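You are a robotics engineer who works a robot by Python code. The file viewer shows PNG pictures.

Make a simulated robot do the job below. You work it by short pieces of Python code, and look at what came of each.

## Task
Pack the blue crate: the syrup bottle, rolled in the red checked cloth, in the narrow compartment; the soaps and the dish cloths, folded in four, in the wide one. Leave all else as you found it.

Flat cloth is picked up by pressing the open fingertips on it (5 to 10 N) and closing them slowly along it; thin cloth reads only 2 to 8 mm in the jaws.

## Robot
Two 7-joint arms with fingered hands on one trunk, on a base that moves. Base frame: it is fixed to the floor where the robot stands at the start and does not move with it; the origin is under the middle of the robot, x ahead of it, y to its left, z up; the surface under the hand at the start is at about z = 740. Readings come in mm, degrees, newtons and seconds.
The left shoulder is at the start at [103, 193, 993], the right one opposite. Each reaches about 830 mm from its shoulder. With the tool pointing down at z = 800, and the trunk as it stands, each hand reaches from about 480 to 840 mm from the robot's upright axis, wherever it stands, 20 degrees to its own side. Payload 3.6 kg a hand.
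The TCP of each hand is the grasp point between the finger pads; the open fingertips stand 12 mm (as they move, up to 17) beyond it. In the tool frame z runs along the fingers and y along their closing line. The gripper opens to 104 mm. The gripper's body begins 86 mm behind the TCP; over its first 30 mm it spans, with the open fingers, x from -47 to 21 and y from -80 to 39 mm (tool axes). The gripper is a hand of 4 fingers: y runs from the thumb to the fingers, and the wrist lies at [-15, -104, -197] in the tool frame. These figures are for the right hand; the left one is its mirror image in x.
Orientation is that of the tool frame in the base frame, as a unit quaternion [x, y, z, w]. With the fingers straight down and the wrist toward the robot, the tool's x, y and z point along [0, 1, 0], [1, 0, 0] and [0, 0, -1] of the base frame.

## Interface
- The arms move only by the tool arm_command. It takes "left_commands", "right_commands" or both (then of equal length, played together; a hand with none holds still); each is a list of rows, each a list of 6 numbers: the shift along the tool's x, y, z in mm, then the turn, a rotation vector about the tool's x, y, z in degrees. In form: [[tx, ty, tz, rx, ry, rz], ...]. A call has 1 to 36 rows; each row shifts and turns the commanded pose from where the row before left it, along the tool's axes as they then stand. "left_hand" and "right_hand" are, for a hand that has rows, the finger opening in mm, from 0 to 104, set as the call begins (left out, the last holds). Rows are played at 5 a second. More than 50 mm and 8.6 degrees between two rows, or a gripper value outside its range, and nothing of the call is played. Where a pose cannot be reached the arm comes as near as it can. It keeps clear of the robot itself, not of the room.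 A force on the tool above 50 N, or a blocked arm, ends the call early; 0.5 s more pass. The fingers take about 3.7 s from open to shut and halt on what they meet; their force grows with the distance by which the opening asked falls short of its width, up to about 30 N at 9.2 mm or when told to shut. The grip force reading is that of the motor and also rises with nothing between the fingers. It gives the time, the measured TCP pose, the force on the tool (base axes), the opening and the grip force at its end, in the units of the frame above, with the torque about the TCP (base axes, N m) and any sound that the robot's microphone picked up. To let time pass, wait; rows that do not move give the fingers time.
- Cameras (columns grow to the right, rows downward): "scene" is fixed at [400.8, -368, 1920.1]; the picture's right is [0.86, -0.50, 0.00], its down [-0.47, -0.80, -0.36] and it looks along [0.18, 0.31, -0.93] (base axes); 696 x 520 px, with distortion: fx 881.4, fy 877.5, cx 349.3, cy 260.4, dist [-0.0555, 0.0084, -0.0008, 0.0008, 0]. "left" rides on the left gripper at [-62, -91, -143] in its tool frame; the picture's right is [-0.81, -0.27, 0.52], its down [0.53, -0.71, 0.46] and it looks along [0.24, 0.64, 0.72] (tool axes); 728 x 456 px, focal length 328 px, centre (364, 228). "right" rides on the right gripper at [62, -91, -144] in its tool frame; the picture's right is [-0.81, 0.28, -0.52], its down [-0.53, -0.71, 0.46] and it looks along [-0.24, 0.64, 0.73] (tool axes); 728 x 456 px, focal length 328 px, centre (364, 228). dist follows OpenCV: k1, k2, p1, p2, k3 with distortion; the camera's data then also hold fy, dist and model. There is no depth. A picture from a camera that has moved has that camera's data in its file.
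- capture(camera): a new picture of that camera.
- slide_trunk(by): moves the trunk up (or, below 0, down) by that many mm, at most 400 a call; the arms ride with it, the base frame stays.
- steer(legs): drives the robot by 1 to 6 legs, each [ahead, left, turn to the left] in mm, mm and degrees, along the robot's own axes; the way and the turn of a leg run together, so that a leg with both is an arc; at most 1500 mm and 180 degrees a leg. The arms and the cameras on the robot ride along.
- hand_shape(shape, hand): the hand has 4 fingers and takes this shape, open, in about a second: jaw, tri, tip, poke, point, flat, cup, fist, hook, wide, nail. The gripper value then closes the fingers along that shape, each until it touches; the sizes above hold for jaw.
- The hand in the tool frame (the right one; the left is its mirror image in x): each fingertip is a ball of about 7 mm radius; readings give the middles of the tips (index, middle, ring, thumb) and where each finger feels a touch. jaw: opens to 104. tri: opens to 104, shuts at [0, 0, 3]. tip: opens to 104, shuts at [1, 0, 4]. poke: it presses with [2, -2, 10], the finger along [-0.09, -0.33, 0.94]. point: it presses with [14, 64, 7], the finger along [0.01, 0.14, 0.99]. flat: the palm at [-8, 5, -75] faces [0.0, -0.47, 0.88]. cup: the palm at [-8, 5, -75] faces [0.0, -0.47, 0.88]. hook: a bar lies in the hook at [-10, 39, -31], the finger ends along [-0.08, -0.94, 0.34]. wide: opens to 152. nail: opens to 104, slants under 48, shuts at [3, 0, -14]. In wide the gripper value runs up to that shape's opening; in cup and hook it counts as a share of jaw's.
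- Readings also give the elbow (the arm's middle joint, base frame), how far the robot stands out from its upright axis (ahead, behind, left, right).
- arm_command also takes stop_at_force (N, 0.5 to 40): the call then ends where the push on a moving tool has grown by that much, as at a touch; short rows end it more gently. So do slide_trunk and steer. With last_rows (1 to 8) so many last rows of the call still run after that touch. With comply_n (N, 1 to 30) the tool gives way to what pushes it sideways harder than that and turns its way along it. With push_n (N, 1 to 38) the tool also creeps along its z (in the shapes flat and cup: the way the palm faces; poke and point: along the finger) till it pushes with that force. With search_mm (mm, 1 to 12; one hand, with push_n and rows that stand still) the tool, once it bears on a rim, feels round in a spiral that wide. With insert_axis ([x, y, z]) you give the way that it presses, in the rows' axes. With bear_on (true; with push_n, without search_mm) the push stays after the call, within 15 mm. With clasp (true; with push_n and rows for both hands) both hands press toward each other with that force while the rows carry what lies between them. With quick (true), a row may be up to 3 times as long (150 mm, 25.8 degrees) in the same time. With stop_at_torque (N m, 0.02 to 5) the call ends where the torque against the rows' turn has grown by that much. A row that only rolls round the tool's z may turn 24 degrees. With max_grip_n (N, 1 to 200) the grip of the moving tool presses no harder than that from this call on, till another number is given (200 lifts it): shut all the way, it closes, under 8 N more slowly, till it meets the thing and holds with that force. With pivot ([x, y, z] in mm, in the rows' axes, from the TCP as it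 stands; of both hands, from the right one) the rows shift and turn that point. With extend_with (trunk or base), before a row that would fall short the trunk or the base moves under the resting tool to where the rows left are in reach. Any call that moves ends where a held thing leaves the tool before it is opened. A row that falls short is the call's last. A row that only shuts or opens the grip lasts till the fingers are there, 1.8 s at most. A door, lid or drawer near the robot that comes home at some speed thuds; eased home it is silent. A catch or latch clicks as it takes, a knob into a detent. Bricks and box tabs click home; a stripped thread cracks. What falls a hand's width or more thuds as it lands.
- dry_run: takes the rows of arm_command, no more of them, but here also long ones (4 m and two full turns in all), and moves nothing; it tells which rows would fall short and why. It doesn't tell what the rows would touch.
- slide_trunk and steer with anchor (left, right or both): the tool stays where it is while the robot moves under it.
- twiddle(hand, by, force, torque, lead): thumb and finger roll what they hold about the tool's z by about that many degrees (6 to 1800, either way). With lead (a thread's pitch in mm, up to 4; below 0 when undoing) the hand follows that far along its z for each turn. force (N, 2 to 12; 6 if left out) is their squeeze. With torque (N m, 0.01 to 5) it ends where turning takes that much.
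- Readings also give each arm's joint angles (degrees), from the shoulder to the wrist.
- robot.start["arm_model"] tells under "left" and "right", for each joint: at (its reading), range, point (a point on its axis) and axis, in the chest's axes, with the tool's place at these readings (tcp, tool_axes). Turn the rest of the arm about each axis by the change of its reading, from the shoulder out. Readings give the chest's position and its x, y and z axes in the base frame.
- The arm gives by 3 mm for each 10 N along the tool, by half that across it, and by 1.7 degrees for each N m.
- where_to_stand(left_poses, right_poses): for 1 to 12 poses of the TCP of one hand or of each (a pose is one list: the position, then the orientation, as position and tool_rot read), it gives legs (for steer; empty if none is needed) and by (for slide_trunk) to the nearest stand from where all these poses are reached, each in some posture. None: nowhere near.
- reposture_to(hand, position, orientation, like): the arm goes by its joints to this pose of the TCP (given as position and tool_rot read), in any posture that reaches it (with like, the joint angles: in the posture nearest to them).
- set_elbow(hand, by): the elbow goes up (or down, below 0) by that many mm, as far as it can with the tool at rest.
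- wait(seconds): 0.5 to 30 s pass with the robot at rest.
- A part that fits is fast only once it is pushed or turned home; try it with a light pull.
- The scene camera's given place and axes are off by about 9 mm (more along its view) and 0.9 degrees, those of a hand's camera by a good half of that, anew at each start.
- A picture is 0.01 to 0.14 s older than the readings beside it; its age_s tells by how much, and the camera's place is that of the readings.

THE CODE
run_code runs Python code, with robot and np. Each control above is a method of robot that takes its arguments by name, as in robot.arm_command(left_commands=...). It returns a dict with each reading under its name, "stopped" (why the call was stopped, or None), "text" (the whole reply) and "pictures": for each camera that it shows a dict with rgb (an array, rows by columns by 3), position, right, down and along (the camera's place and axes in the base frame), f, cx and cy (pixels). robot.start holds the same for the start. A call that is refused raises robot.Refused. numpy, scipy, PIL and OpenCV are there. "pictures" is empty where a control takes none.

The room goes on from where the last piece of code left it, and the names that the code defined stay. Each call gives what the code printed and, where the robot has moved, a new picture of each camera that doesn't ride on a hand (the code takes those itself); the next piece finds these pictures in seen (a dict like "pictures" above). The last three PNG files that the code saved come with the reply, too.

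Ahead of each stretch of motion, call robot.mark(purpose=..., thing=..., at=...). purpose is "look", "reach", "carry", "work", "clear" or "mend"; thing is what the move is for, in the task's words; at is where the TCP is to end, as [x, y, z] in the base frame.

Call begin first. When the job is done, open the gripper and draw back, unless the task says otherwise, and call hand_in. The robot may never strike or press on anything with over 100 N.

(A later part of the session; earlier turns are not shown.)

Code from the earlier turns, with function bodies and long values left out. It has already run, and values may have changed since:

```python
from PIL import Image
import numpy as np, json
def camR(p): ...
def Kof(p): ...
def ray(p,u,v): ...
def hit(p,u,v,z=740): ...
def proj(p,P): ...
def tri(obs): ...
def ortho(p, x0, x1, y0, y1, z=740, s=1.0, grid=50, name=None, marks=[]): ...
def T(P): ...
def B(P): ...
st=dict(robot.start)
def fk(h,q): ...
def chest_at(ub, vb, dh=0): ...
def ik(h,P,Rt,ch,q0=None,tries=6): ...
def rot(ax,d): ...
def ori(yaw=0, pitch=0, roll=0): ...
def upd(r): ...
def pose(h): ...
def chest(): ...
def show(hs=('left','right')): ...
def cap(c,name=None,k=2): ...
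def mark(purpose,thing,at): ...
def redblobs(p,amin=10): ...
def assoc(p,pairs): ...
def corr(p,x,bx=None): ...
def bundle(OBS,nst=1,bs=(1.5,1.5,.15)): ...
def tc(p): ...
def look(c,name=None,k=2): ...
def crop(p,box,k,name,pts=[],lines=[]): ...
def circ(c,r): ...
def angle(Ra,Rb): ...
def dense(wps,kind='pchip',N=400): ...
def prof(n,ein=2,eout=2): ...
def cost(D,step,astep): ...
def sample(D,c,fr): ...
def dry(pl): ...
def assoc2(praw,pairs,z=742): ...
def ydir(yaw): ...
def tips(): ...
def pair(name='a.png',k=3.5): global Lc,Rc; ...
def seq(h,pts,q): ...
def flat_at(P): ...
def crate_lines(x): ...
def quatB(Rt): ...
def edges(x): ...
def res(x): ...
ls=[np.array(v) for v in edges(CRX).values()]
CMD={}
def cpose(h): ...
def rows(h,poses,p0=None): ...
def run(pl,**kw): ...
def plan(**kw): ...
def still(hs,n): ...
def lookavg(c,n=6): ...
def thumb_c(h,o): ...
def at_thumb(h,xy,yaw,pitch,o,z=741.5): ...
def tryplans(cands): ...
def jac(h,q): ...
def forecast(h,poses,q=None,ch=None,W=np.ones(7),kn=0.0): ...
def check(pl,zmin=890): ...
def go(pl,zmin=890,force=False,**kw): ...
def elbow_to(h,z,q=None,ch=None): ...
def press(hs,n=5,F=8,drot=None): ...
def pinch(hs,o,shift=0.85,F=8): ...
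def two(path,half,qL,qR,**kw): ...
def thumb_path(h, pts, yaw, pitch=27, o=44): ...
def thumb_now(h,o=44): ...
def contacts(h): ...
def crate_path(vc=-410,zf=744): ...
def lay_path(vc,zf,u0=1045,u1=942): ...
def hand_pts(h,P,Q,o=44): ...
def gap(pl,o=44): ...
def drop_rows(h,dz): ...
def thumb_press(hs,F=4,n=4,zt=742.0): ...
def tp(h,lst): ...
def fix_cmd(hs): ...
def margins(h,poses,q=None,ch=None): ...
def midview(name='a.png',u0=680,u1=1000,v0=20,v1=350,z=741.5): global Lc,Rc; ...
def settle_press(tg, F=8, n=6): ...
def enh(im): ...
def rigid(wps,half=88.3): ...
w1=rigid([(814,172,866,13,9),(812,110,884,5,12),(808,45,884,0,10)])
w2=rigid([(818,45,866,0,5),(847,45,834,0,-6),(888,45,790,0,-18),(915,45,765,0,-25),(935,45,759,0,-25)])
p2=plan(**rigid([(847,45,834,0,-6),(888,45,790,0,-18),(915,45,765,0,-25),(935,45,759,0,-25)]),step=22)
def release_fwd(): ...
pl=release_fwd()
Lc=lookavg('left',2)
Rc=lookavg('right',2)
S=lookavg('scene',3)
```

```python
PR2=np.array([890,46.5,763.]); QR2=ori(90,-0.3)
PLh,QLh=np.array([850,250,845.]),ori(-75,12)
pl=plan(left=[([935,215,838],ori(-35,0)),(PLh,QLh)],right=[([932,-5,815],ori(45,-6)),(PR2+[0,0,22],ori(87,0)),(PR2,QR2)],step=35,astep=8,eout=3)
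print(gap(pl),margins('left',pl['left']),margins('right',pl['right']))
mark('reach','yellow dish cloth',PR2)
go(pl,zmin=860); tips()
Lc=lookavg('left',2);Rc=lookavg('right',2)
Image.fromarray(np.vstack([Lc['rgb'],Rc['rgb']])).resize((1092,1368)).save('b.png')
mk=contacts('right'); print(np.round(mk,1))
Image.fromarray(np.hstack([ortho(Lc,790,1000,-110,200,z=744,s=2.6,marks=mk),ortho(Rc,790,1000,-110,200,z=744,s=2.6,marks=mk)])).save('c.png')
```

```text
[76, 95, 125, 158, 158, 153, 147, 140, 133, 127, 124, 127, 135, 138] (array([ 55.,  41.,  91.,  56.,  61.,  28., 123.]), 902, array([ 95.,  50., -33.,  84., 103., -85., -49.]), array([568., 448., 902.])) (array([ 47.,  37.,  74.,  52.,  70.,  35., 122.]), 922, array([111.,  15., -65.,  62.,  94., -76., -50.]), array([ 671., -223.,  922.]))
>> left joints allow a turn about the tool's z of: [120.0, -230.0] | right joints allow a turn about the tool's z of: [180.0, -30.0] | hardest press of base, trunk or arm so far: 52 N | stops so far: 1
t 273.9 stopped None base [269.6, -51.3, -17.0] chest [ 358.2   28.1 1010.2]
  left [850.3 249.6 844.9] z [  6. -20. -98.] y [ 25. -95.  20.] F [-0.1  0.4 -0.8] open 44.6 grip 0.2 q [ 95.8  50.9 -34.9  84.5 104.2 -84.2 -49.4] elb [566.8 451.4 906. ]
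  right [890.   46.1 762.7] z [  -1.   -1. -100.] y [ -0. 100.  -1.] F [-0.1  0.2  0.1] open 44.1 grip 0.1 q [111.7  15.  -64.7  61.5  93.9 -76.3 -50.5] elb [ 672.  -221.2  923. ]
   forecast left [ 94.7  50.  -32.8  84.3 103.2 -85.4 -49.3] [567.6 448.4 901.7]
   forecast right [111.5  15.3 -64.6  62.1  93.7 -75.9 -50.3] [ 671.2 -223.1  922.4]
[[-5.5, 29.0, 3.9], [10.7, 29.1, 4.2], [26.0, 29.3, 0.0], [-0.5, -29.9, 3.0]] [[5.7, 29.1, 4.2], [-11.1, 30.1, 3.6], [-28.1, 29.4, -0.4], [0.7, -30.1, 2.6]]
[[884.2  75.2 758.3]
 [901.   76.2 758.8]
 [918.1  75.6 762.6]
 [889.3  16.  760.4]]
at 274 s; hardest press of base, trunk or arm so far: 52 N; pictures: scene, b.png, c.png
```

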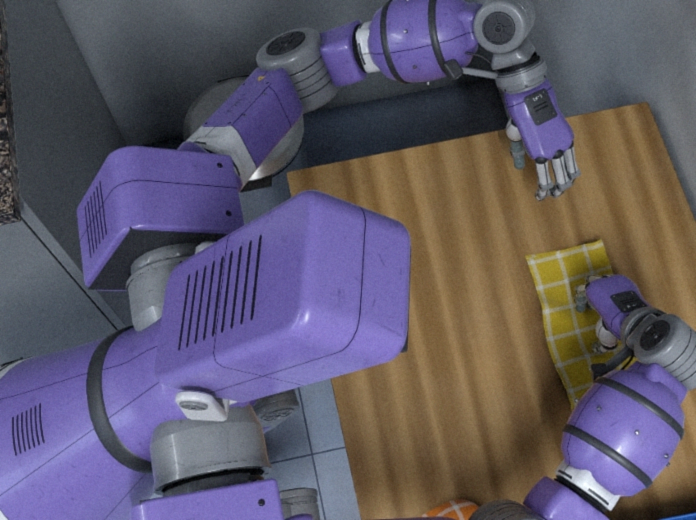

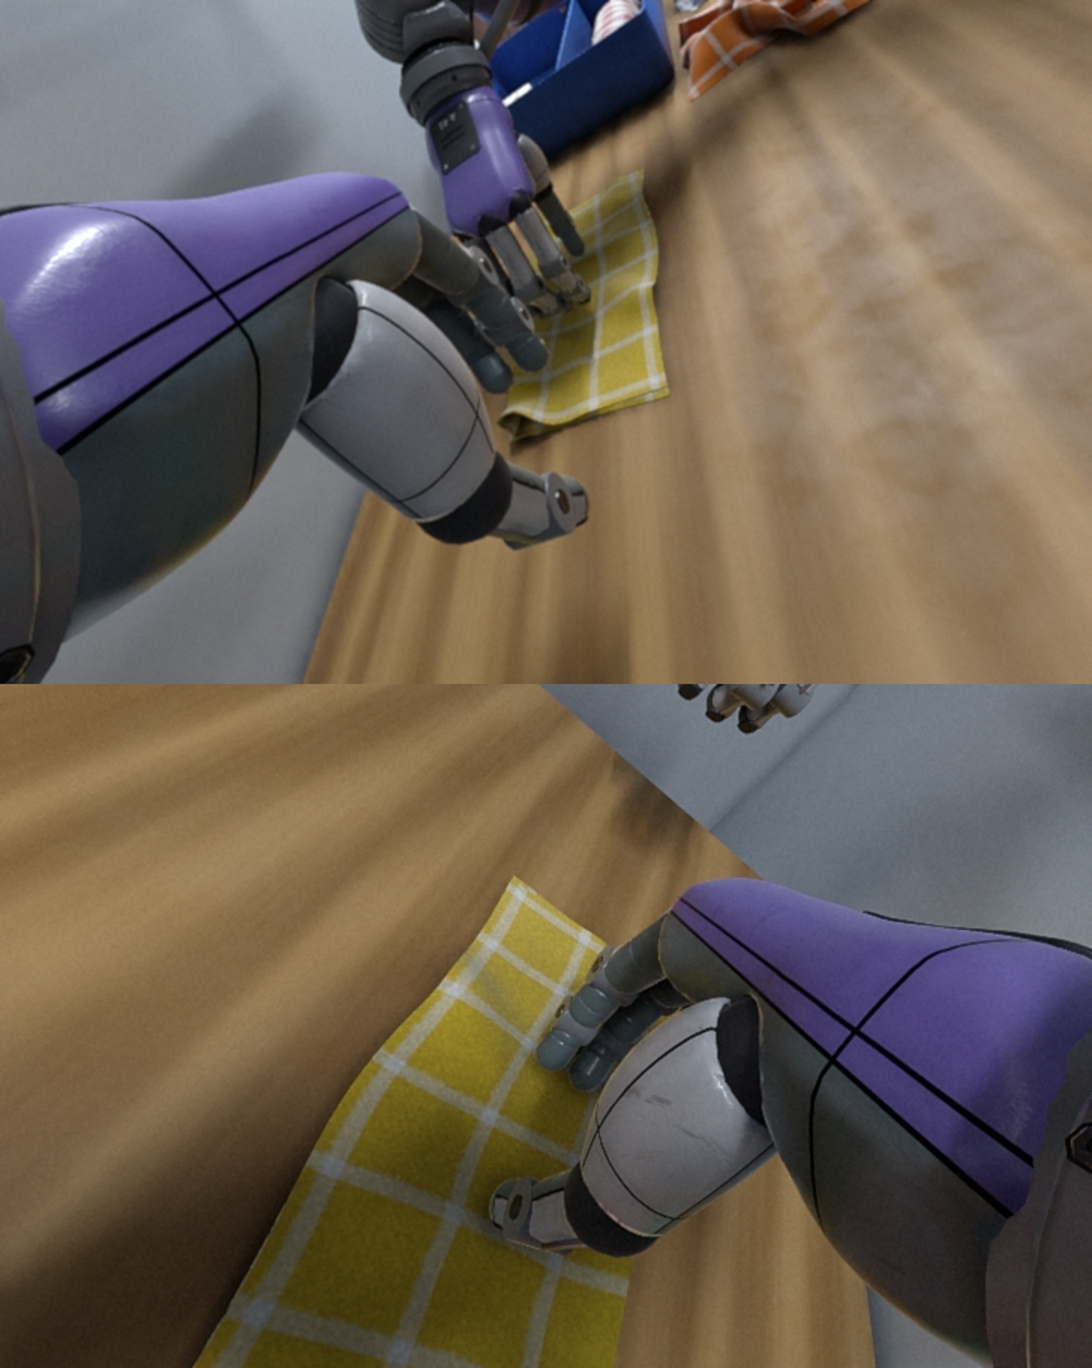

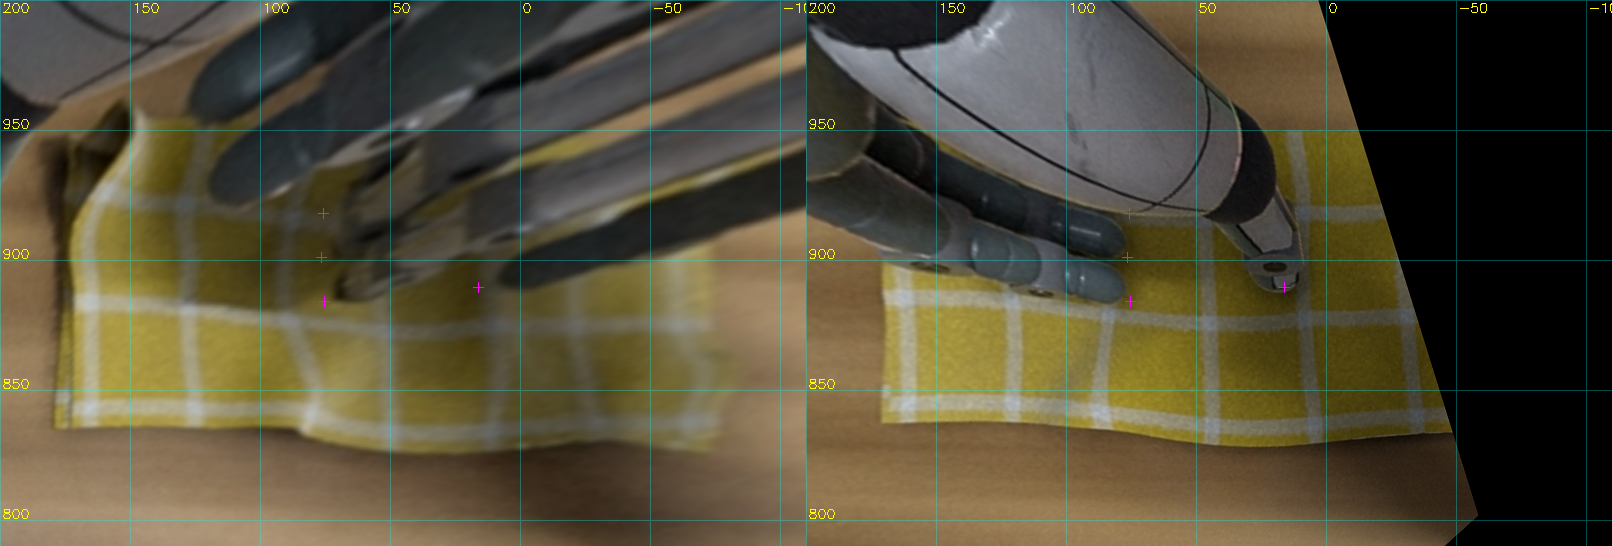

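```python
mark('work','yellow dish cloth',[890,45,753])
r=upd(robot.arm_command(right_commands=[[0,-1,0,0,0,0]]+[[0]*6]*6,push_n=9)); CMD.pop('right',None); show(['right']); tips(); print(T(np.array(st['right_ft_torque'])*1000))
```

```text
t 275.8 stopped None base [269.6, -51.3, -17.0] chest [ 357.6   28.1 1010.2]
  right [890.5  45.9 753. ] z [   0.    0. -100.] y [  0. 100.   0.] F [-0.4 -0.2  9.2] open 42.4 grip 0.2 q [110.4  15.2 -64.5  61.4  93.4 -75.2 -51.4] elb [ 670.4 -222.7  917. ]
[[-5.5, 29.0, 3.9], [10.7, 29.1, 4.2], [26.0, 29.3, 0.0], [-0.5, -29.9, 3.0]] [[6.5, 28.6, 4.1], [-10.7, 29.0, 3.5], [-28.1, 29.4, -0.4], [0.3, -30.7, 3.2]]
[ 97.  -43.6 -30. ]
at 276 s; hardest press of base, trunk or arm so far: 52 N; pictures: scene
```

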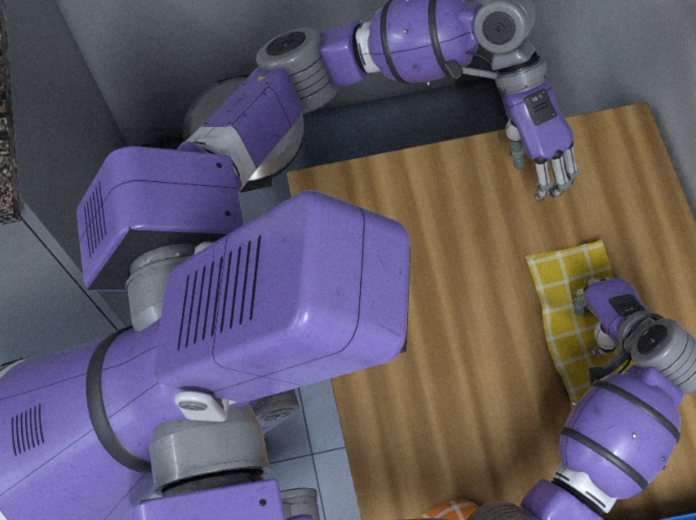

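```python
pinch(['right'],44,shift=0.0,F=9)
Lc=lookavg('left',2);Rc=lookavg('right',2)
Image.fromarray(np.vstack([Lc['rgb'],Rc['rgb']])).resize((1092,1368)).save('b.png')
S=lookavg('scene',2)
ortho(S,780,1020,-130,230,s=3,name='a.png');
```

```text
t 280.1 stopped None base [269.6, -51.3, -17.0] chest [ 357.6   28.1 1010.2]
  right [890.2  45.7 753.4] z [  -0.   -0. -100.] y [  0. 100.  -0.] F [-0.3 -0.2  8.7] open 0.0 grip 30.1 q [110.5  15.1 -64.5  61.4  93.3 -75.4 -51.2] elb [ 670.1 -221.8  917. ]
[[-5.5, 29.0, 3.9], [10.7, 29.1, 4.2], [26.0, 29.3, 0.0], [-0.5, -29.9, 3.0]] [[6.1, 1.9, 4.3], [-10.2, 2.6, 3.8], [-28.2, -0.2, 0.9], [-0.3, -11.7, 3.8]]
at 280 s; hardest press of base, trunk or arm so far: 52 N; pictures: scene, b.png, a.png
```

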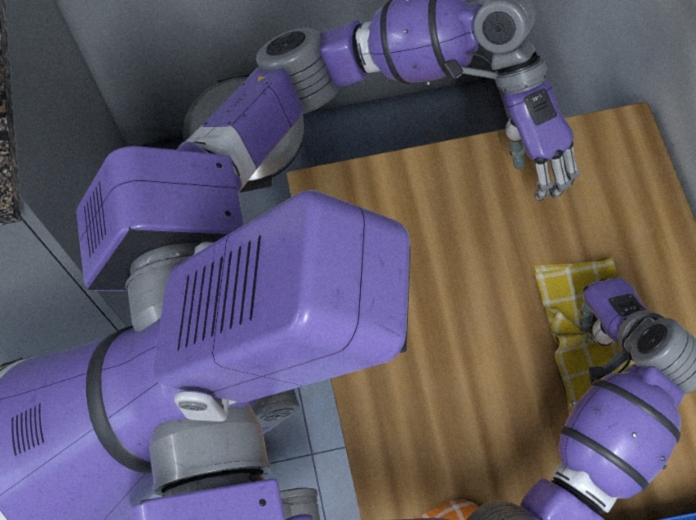

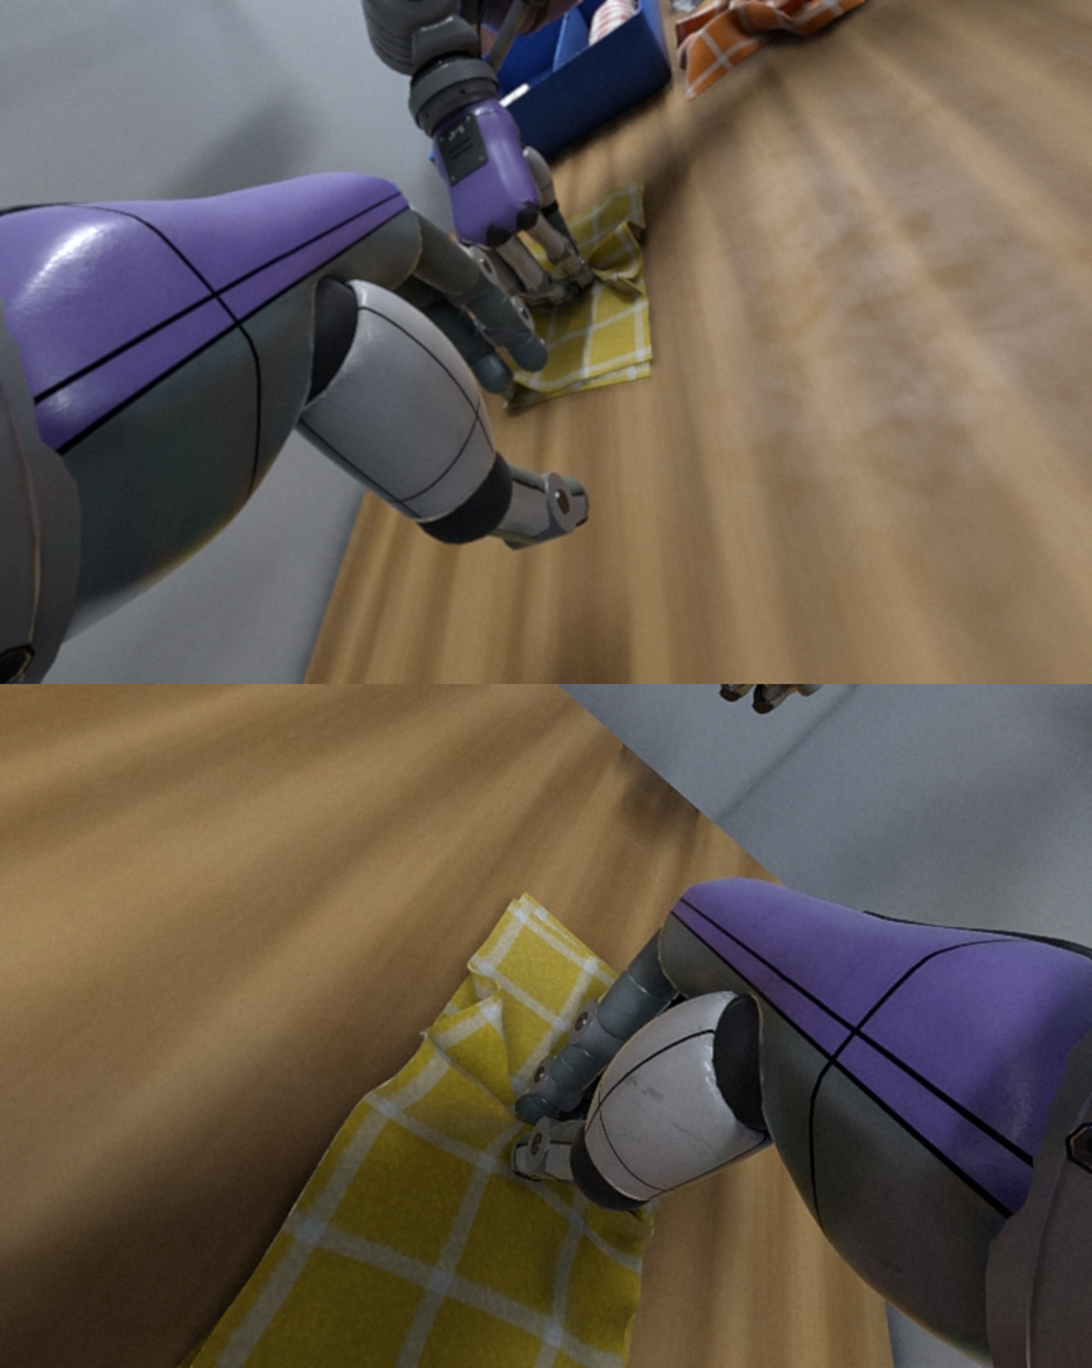

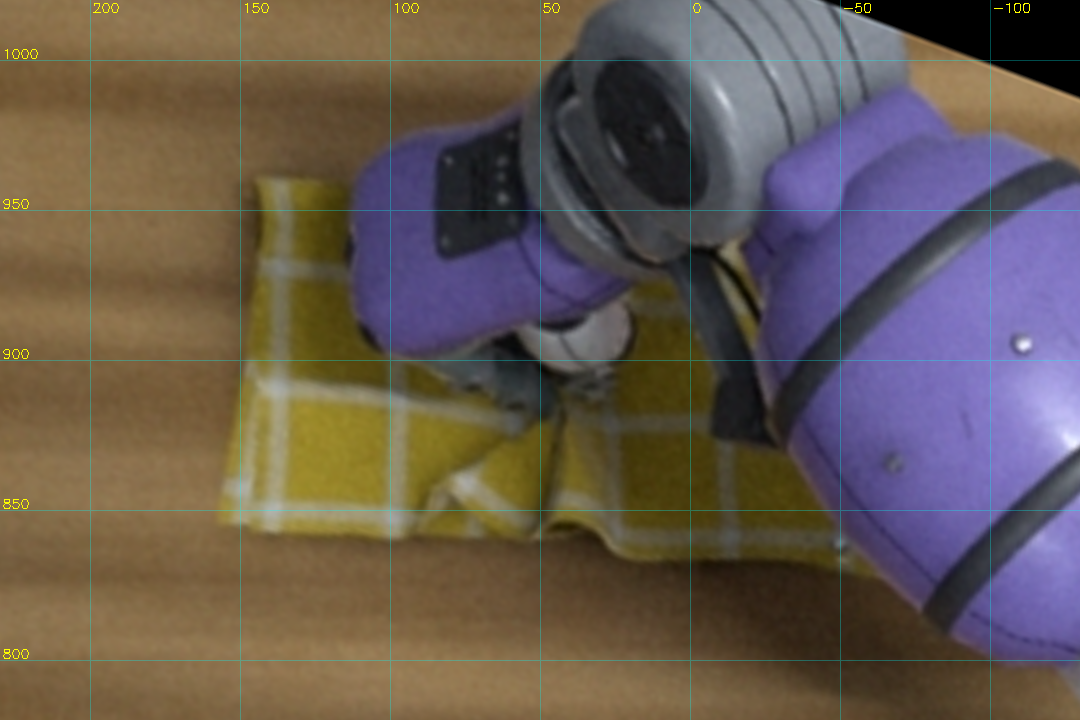

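```python
fix_cmd(['right'])
mark('carry','yellow dish cloth',[890,44,885])
pl=plan(right=[([890,45,810],ori(90,0)),([890,44,885],ori(90,0))],step=30)
go(pl,zmin=860)
Lc=lookavg('left',2);Rc=lookavg('right',2)
Image.fromarray(np.vstack([Lc['rgb'],Rc['rgb']])).resize((1092,1368)).save('b.png')
Image.fromarray(np.hstack([enh(crop(Lc,(230,40,470,300),3.5,None)),enh(crop(Rc,(210,190,470,450),3.5,None))])).save('a.png')
```

```text
>> right joints allow a turn about the tool's z of: [180.0, -30.0] | hardest press of base, trunk or arm so far: 52 N | stops so far: 1
t 282.2 stopped None base [269.6, -51.3, -17.0] chest [ 358.2   28.1 1010. ]
  right [890.3  43.5 882.3] z [  -1.   -0. -100.] y [  0. 100.  -0.] F [-0.3 -0.2 -0.3] open 0.0 grip 30.1 q [123.1  13.8 -60.8  59.6  97.8 -86.  -45.1] elb [ 682.  -216.1  985. ]
   forecast right [123.2  13.9 -60.7  59.8  98.  -85.8 -45.1] [ 681.1 -216.5  986.2]
at 283 s; hardest press of base, trunk or arm so far: 52 N; pictures: scene, b.png, a.png
```

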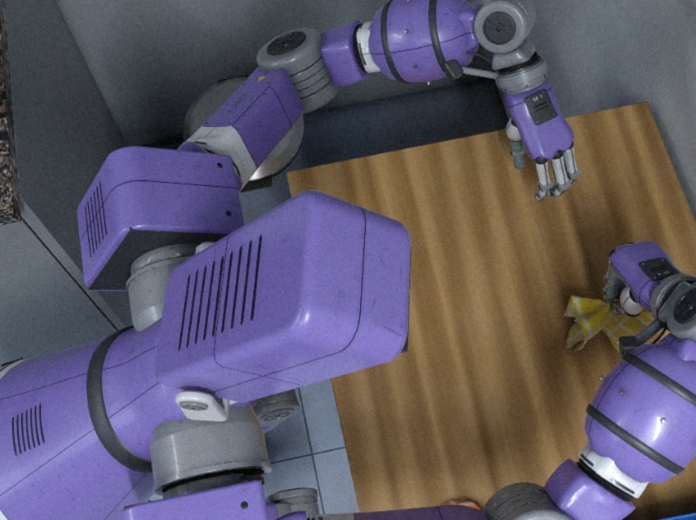

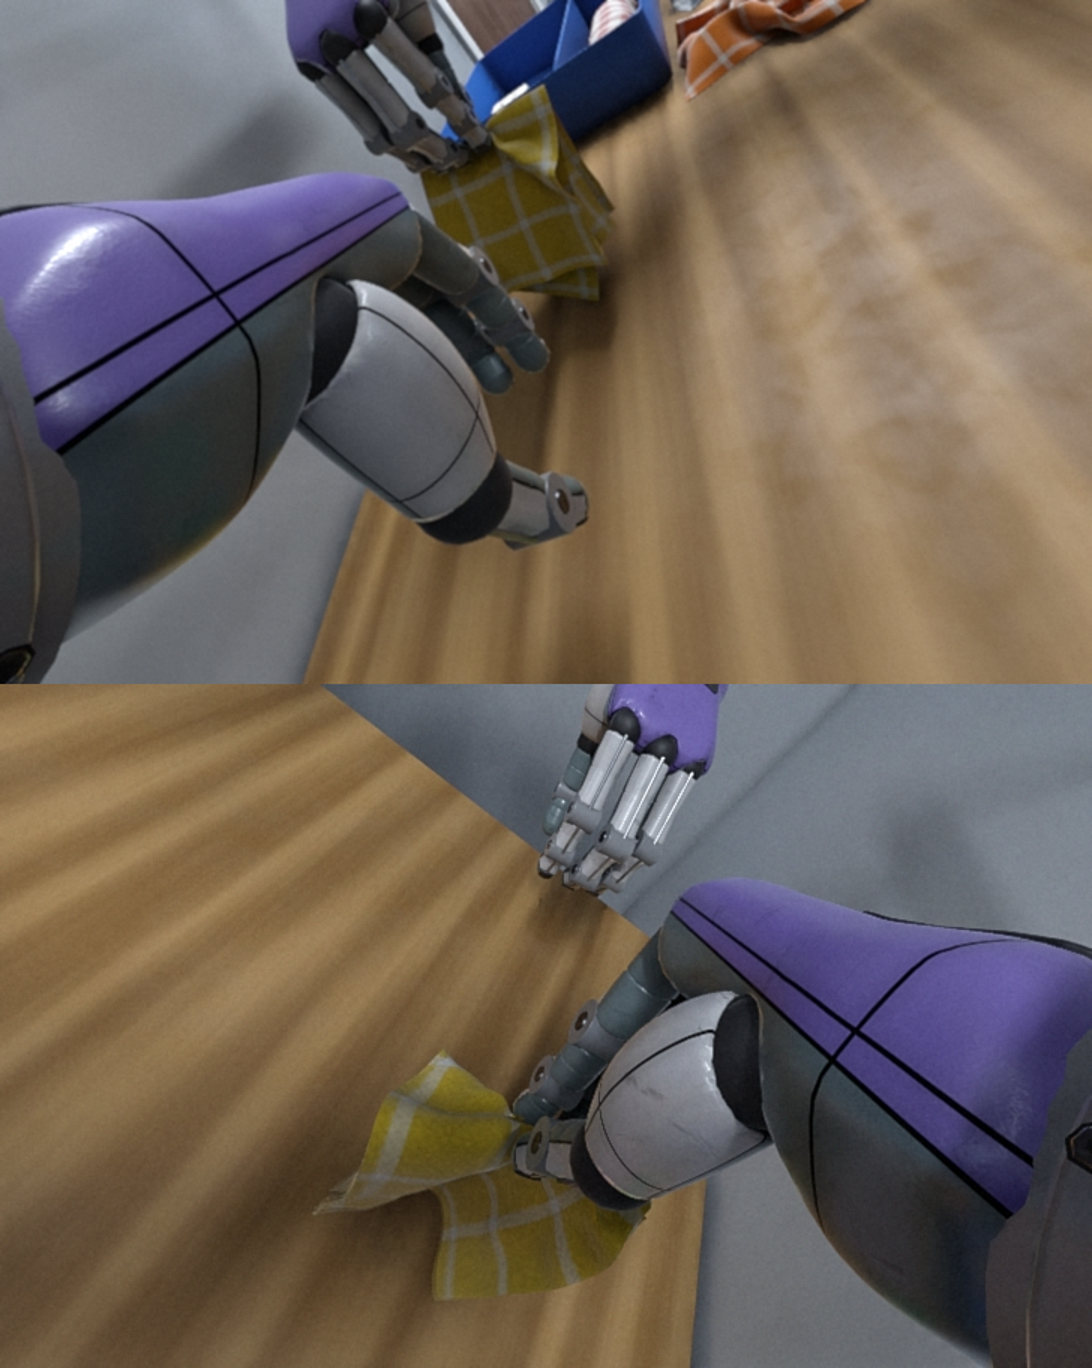

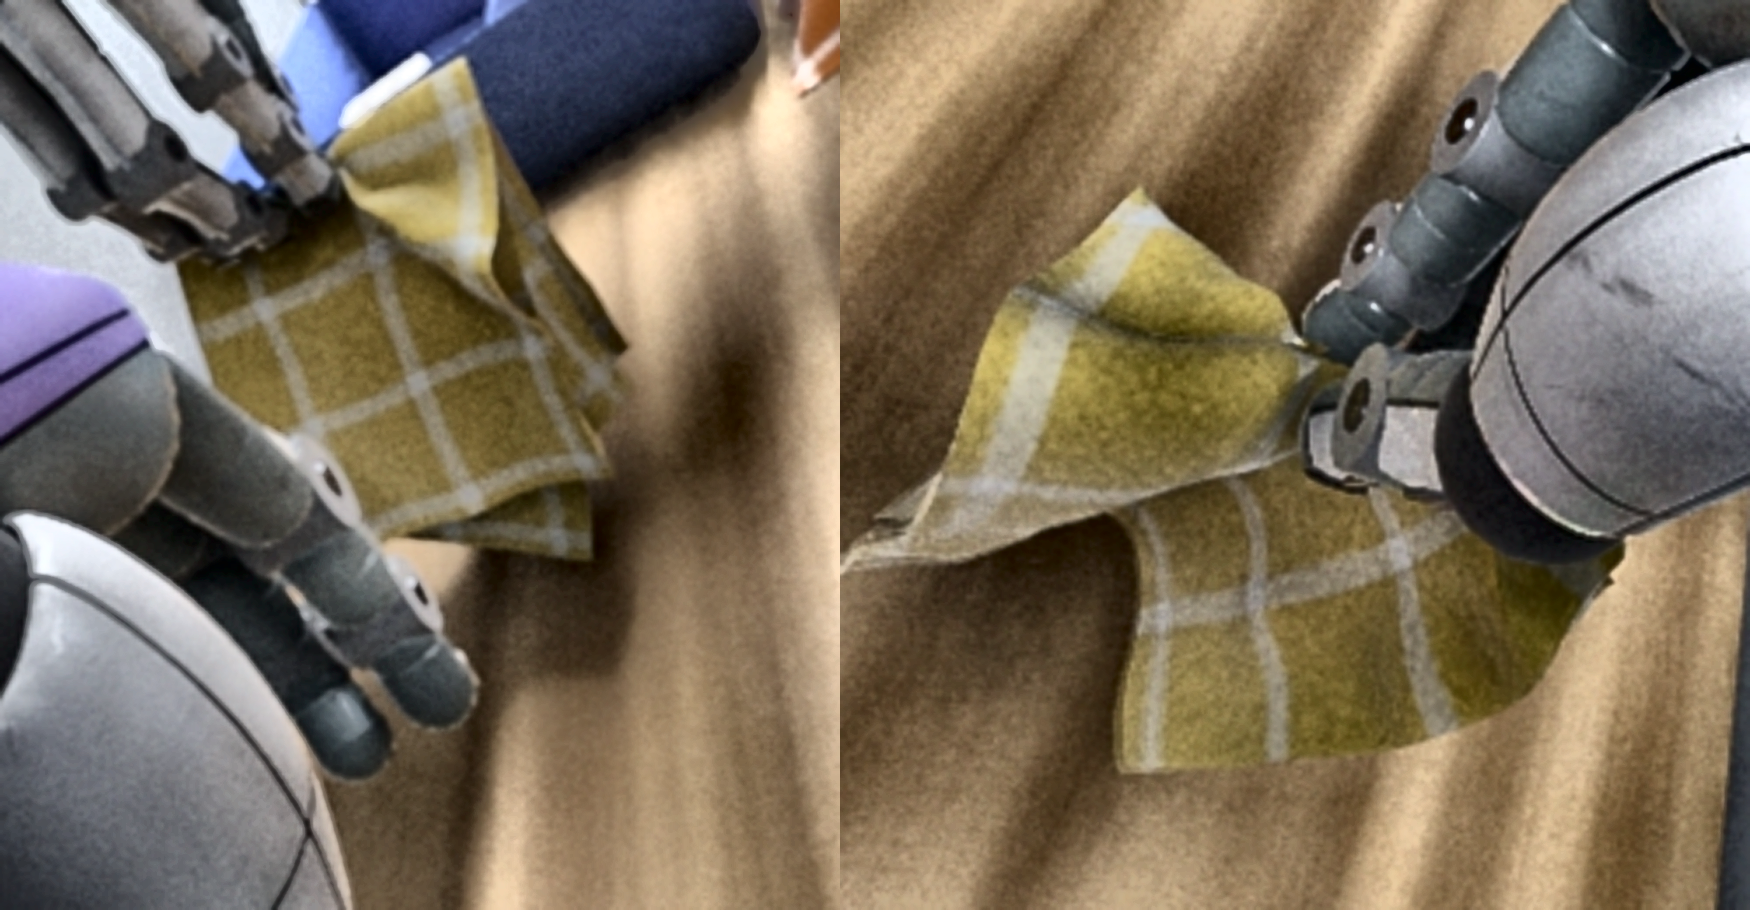

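```python
pl=plan(right=[([900,-20,945],ori(68,3)),([935,-220,966],ori(25,8)),([1018,-392,962],ori(-2,11)),([1032,-410,936],ori(-3,12))],
        left=[([810,130,850],ori(-85,18)),([745,-70,835],ori(-100,25))],step=42,astep=8,eout=3)
print(gap(pl),margins('left',pl['left']),margins('right',pl['right']))
mark('carry','yellow dish cloth',[1032,-410,936])
go(pl,zmin=860)
Rc=lookavg('right',2);Lc=lookavg('left',2)
crop(Rc,(0,0,728,456),2,'a.png',lines=ls);crop(Lc,(0,0,728,456),2,'b.png',lines=ls);
```

```text
[128, 134, 144, 157, 172, 189, 209, 232, 258, 284, 303, 313, 320, 330, 339, 333, 330] (array([ 75.,  44.,  99.,  42.,  58.,  31., 123.]), 844, array([ 94.,  21., -48.,  99.,  97., -69., -38.]), array([633., 310., 844.])) (array([ 39.,  38.,  87.,  37.,  66.,  30., 130.]), 988, array([129.,  42., -59.,  39.,  68., -62.,  -5.]), array([ 620., -357., 1018.]))
Traceback (most recent call last):
  File "code128", line 6, in <module>
    go(pl,zmin=860)
    ~~^^^^^^^^^^^^^
  File "code62", line 12, in go
    info={} if force else check(pl,zmin)
                          ~~~~~^^^^^^^^^
  File "code62", line 9, in check
    raise RuntimeError(f'{h} forecast: margins {mg} elbow zmin {E[:,2].min():.0f} j2max {Qs[:,1].max():.0f} end {F[-1]}')
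RuntimeError: left forecast: margins [ 74.6  44.   99.   42.5  58.4  31.1 122.9] elbow zmin 844 j2max 51 end (array([ 93.5,  21. , -48. ,  99.4,  97.4, -69.4, -38.5]), array([633. , 310.5, 844.1]), array([790.7, 102.6, 969.6]))
at 283 s; hardest press of base, trunk or arm so far: 52 N; pictures: none, as the robot has not moved
```

```python
pl=plan(right=[([900,-20,945],ori(68,3)),([935,-220,966],ori(25,8)),([1018,-392,962],ori(-2,11)),([1032,-410,936],ori(-3,12))],step=42,astep=8,eout=3)
go(pl,zmin=860)
Rc=lookavg('right',2);Lc=lookavg('left',2)
crop(Rc,(0,0,728,456),2,'a.png',lines=ls);crop(Lc,(200,0,600,200),3.5,'b.png');
```

```text
>> right joints allow a turn about the tool's z of: [60.0, -10.0] | hardest press of base, trunk or arm so far: 52 N | stops so far: 1
t 287.3 stopped None base [269.6, -51.3, -17.0] chest [ 358.    28.1 1010.9]
  right [1032.5 -410.4  934.7] z [ 21.  -1. -98.] y [98. -5. 21.] F [ 0.2  0.2 -0.3] open 0.0 grip 30.3 q [128.   41.7 -55.8  39.6  66.2 -62.1  -5.1] elb [ 620.9 -355.  1015. ]
   forecast right [129.2  42.  -58.6  39.5  68.3 -61.7  -4.6] [ 619.8 -356.5 1018. ]
at 288 s; hardest press of base, trunk or arm so far: 52 N; pictures: scene, a.png, b.png
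```

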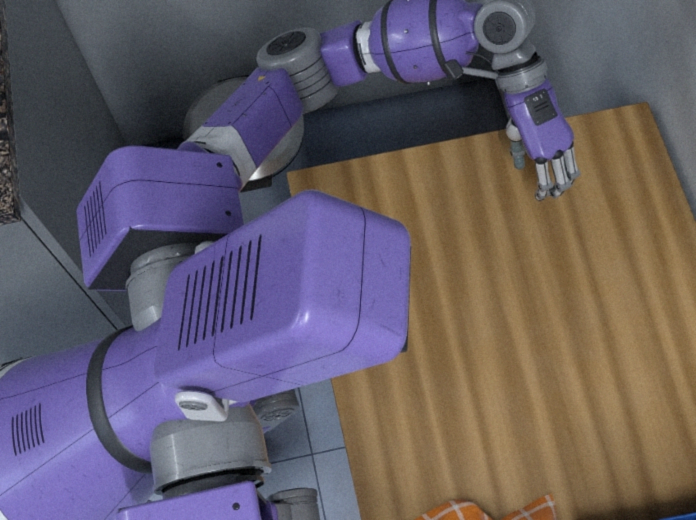

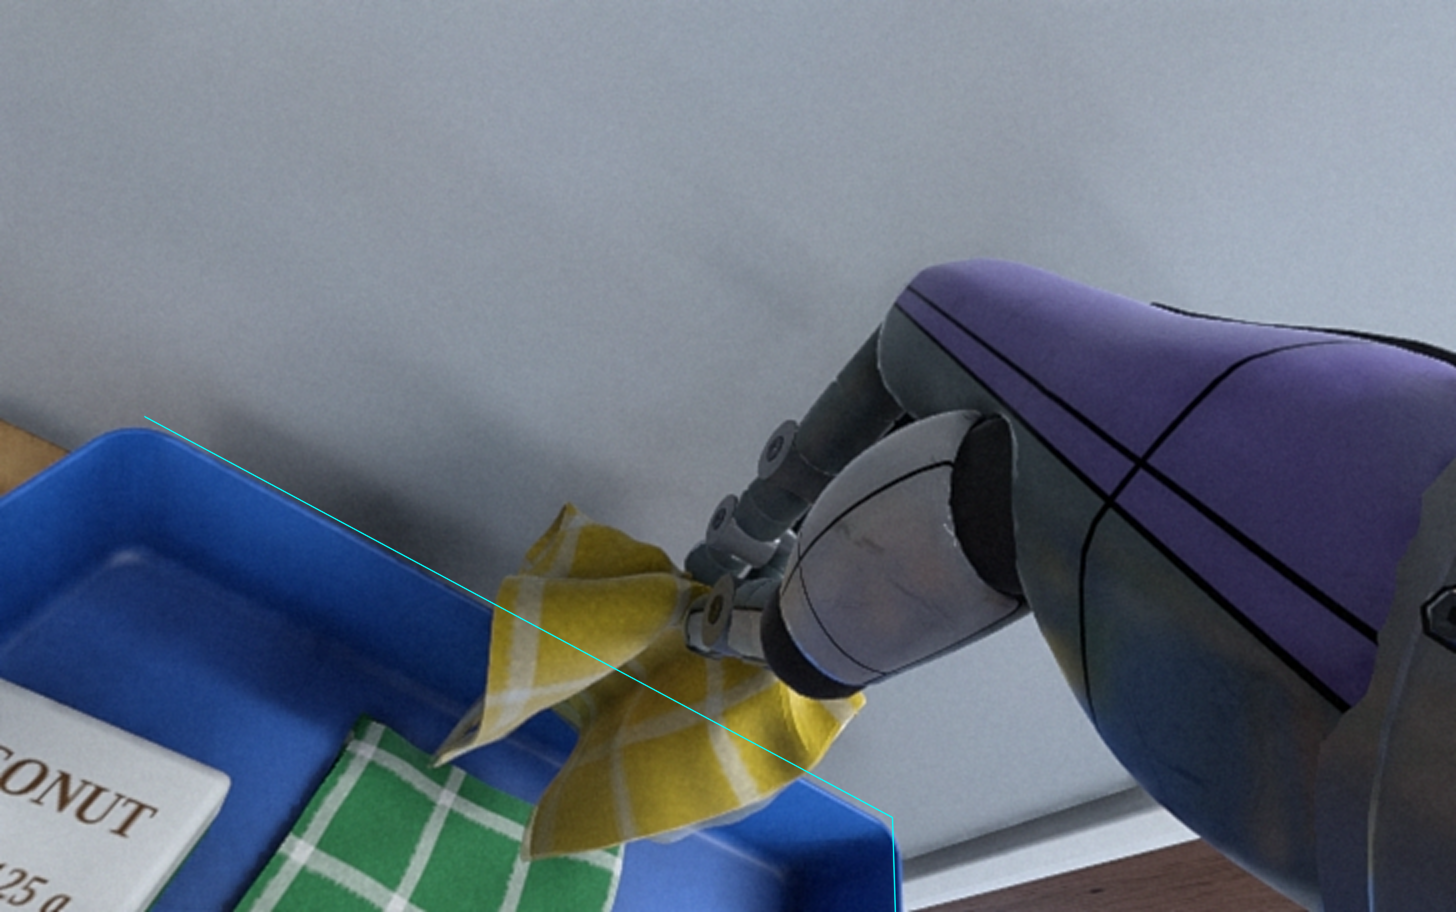

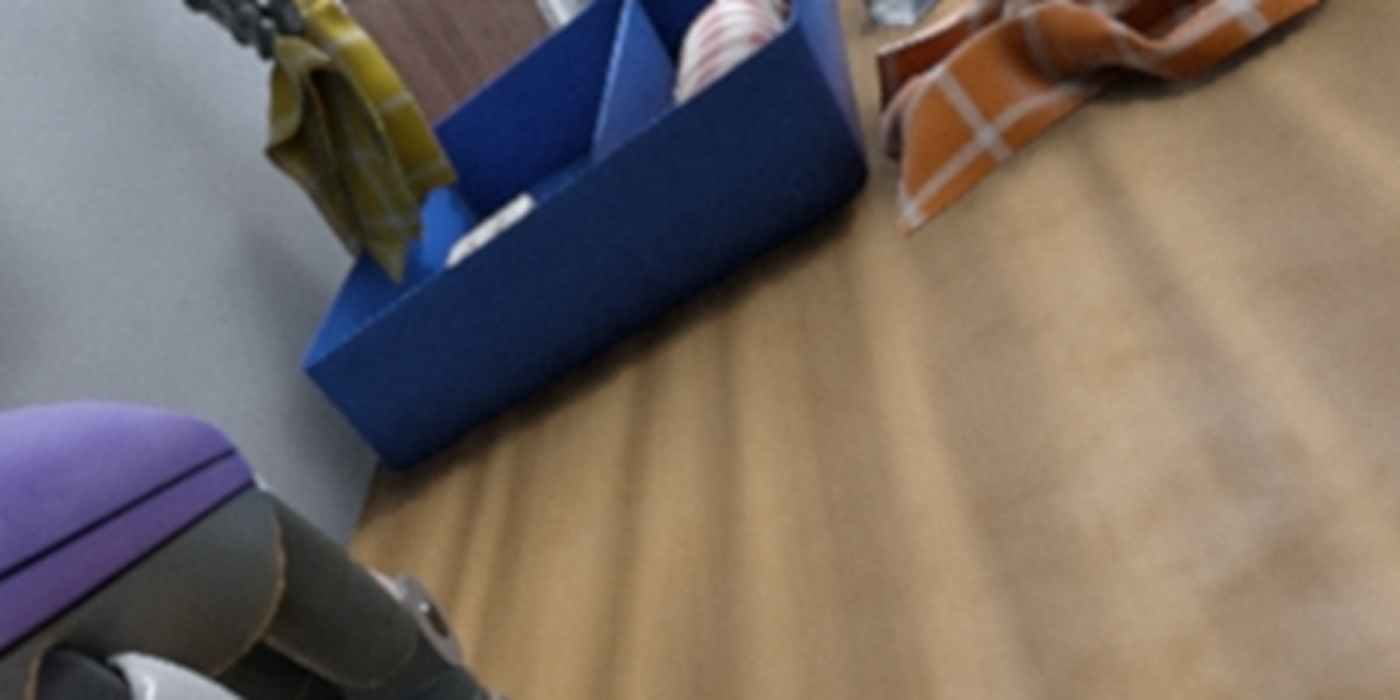

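```python
Lc=lookavg('left',6)
for px in [(437,765),(525,858),(680,840),(570,503),(865,697),(580,730),(790,785)]:
    print(px,[np.round(hit(Rc,px[0]/2,px[1]/2,z)) for z in (815,830,850)])
lines=[np.array([hit(Rc,px[0]/2,px[1]/2,z) for z in (800,830,860)]) for px in [(437,765),(525,858),(680,840),(580,730)]]
im=enh(crop(Lc,(240,0,360,100),10,None)); Image.fromarray(im).save('b.png')
crop(Lc,(240,0,360,100),10,'a.png',lines=lines,pts=[l[1] for l in lines]);
```

```text
(437, 765) [array([1009., -379.,  815.]), array([1004., -377.,  830.]), array([ 996., -374.,  850.])]
(525, 858) [array([ 993., -418.,  815.]), array([ 988., -413.,  830.]), array([ 982., -407.,  850.])]
(680, 840) [array([1015., -473.,  815.]), array([1009., -465.,  830.]), array([1002., -454.,  850.])]
(570, 503) [array([1137., -384.,  815.]), array([1124., -382.,  830.]), array([1106., -378.,  850.])]
(865, 697) [array([1117., -572.,  815.]), array([1105., -557.,  830.]), array([1088., -538.,  850.])]
(580, 730) [array([1039., -423.,  815.]), array([1031., -418.,  830.]), array([1021., -411.,  850.])]
(790, 785) [array([1054., -524.,  815.]), array([1045., -513.,  830.]), array([1034., -497.,  850.])]
at 289 s; hardest press of base, trunk or arm so far: 52 N; pictures: b.png, a.png
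```

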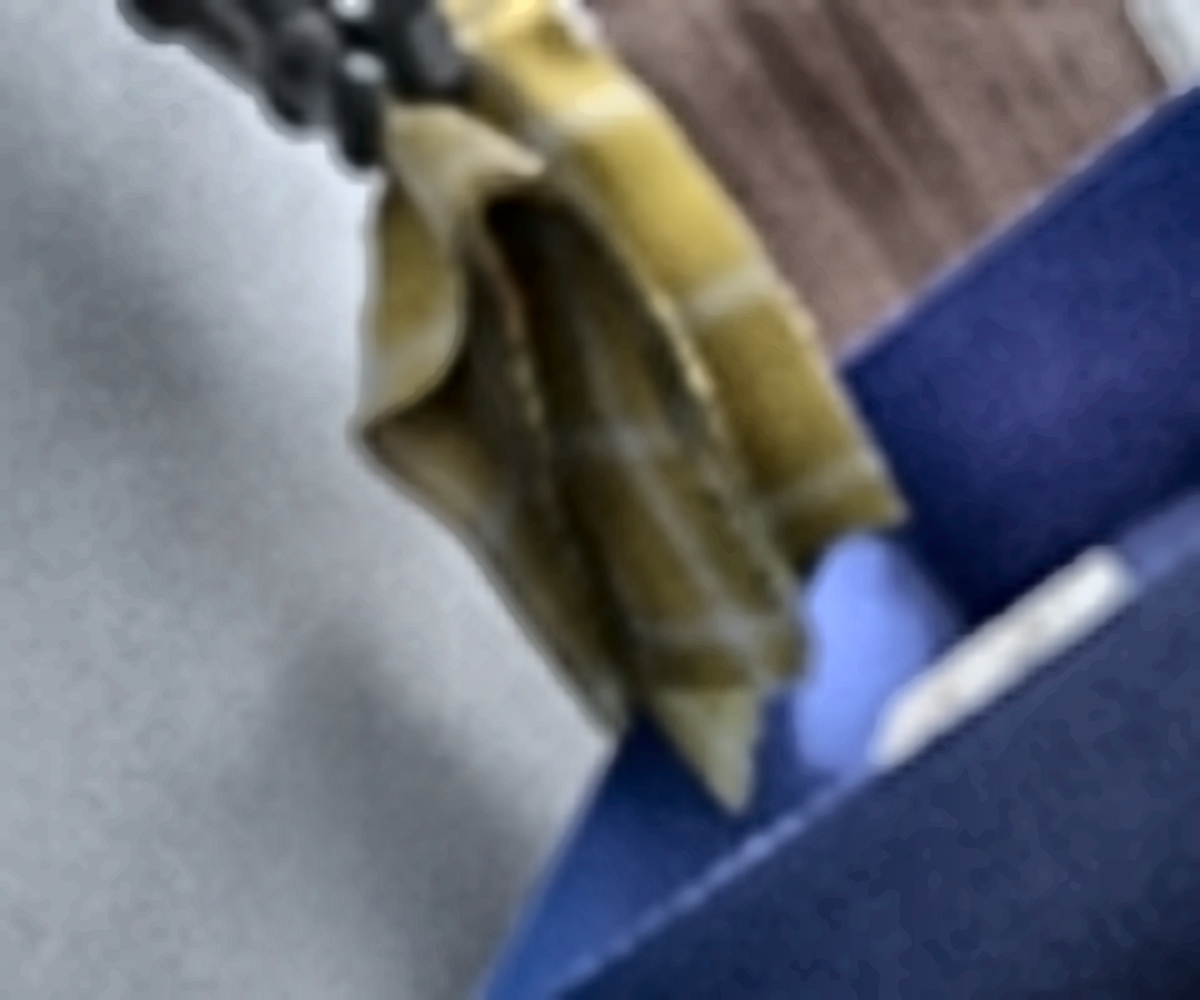

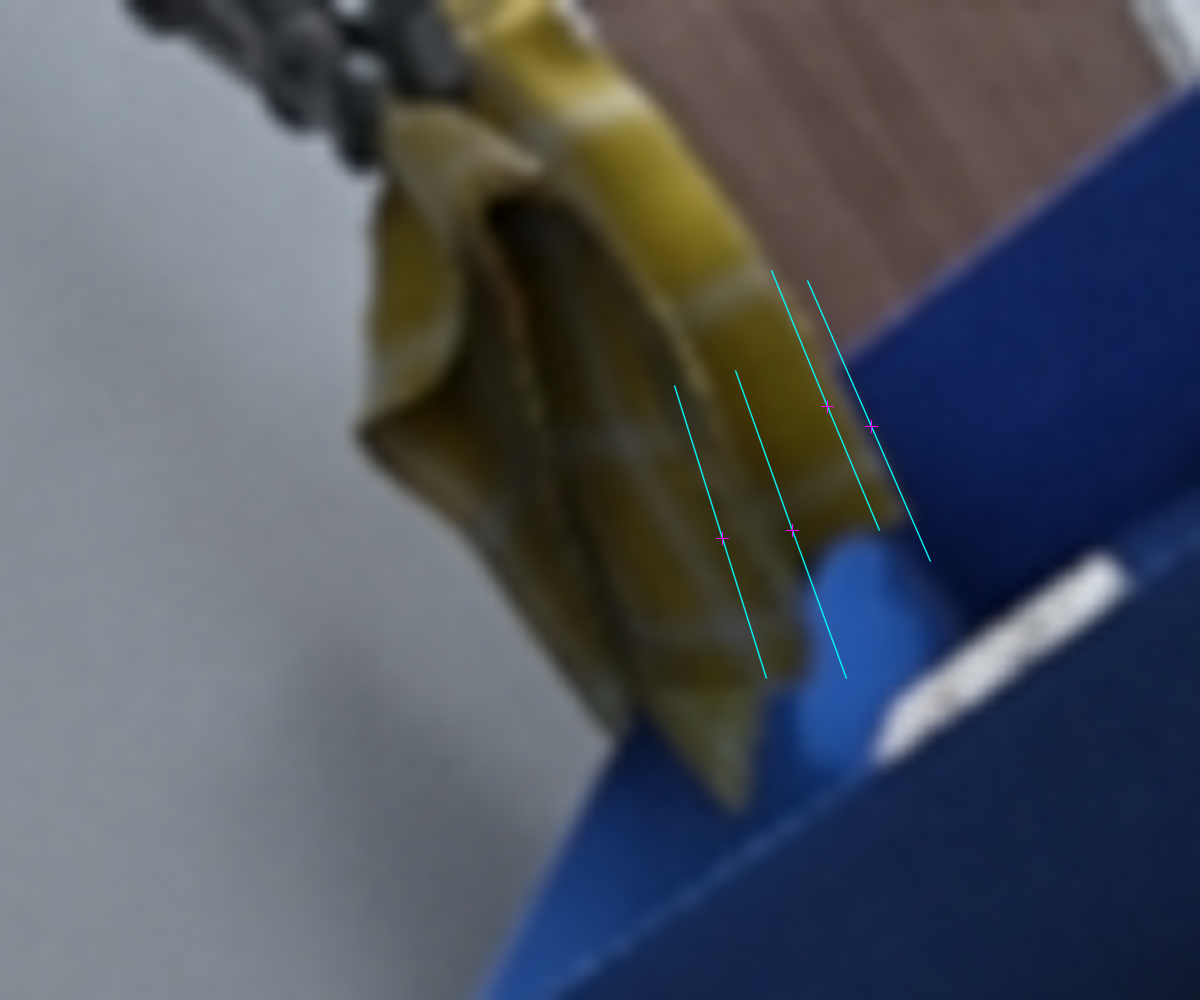

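```python
vc=-410; zf=752
pts=[(1056,925,21),(1061,897,23),(1055,876,22),(1026,853,16),(990,823,8),(960,797,0),(940,783,-5)]
pl=plan(right=[([u,vc+(u-1030)*-0.05,z],ori(-3,p)) for u,z,p in pts],step=22,eout=3)
print(margins('right',pl['right']))
mark('carry','yellow dish cloth',pl['right'][-1][0])
go(pl,zmin=860)
Rc=lookavg('right',3)
crop(Rc,(0,0,728,456),2,'a.png',lines=ls);
```

```text
(array([ 43.,  65.,  88.,  39.,  95.,  47., 165.]), 950, array([110.,  55., -59.,  63.,  69., -68.,   7.]), array([ 566., -407.,  950.]))
>> right joints allow a turn about the tool's z of: [90.0, -40.0] | hardest press of base, trunk or arm so far: 52 N | stops so far: 1
t 292.1 stopped None base [269.6, -51.3, -17.0] chest [ 358.4   28.1 1009.4]
  right [ 940.7 -405.9  781.9] z [  -9.   -0. -100.] y [99. -5. -9.] F [ 0.  -0.1  0.1] open 0.0 grip 30.2 q [112.   55.4 -62.9  63.   71.3 -66.3   7.6] elb [ 566.1 -408.3  955. ]
   forecast right [109.7  54.9 -58.8  63.2  69.4 -67.5   7.2] [ 565.7 -406.7  950.4]
at 292 s; hardest press of base, trunk or arm so far: 52 N; pictures: scene, a.png
```

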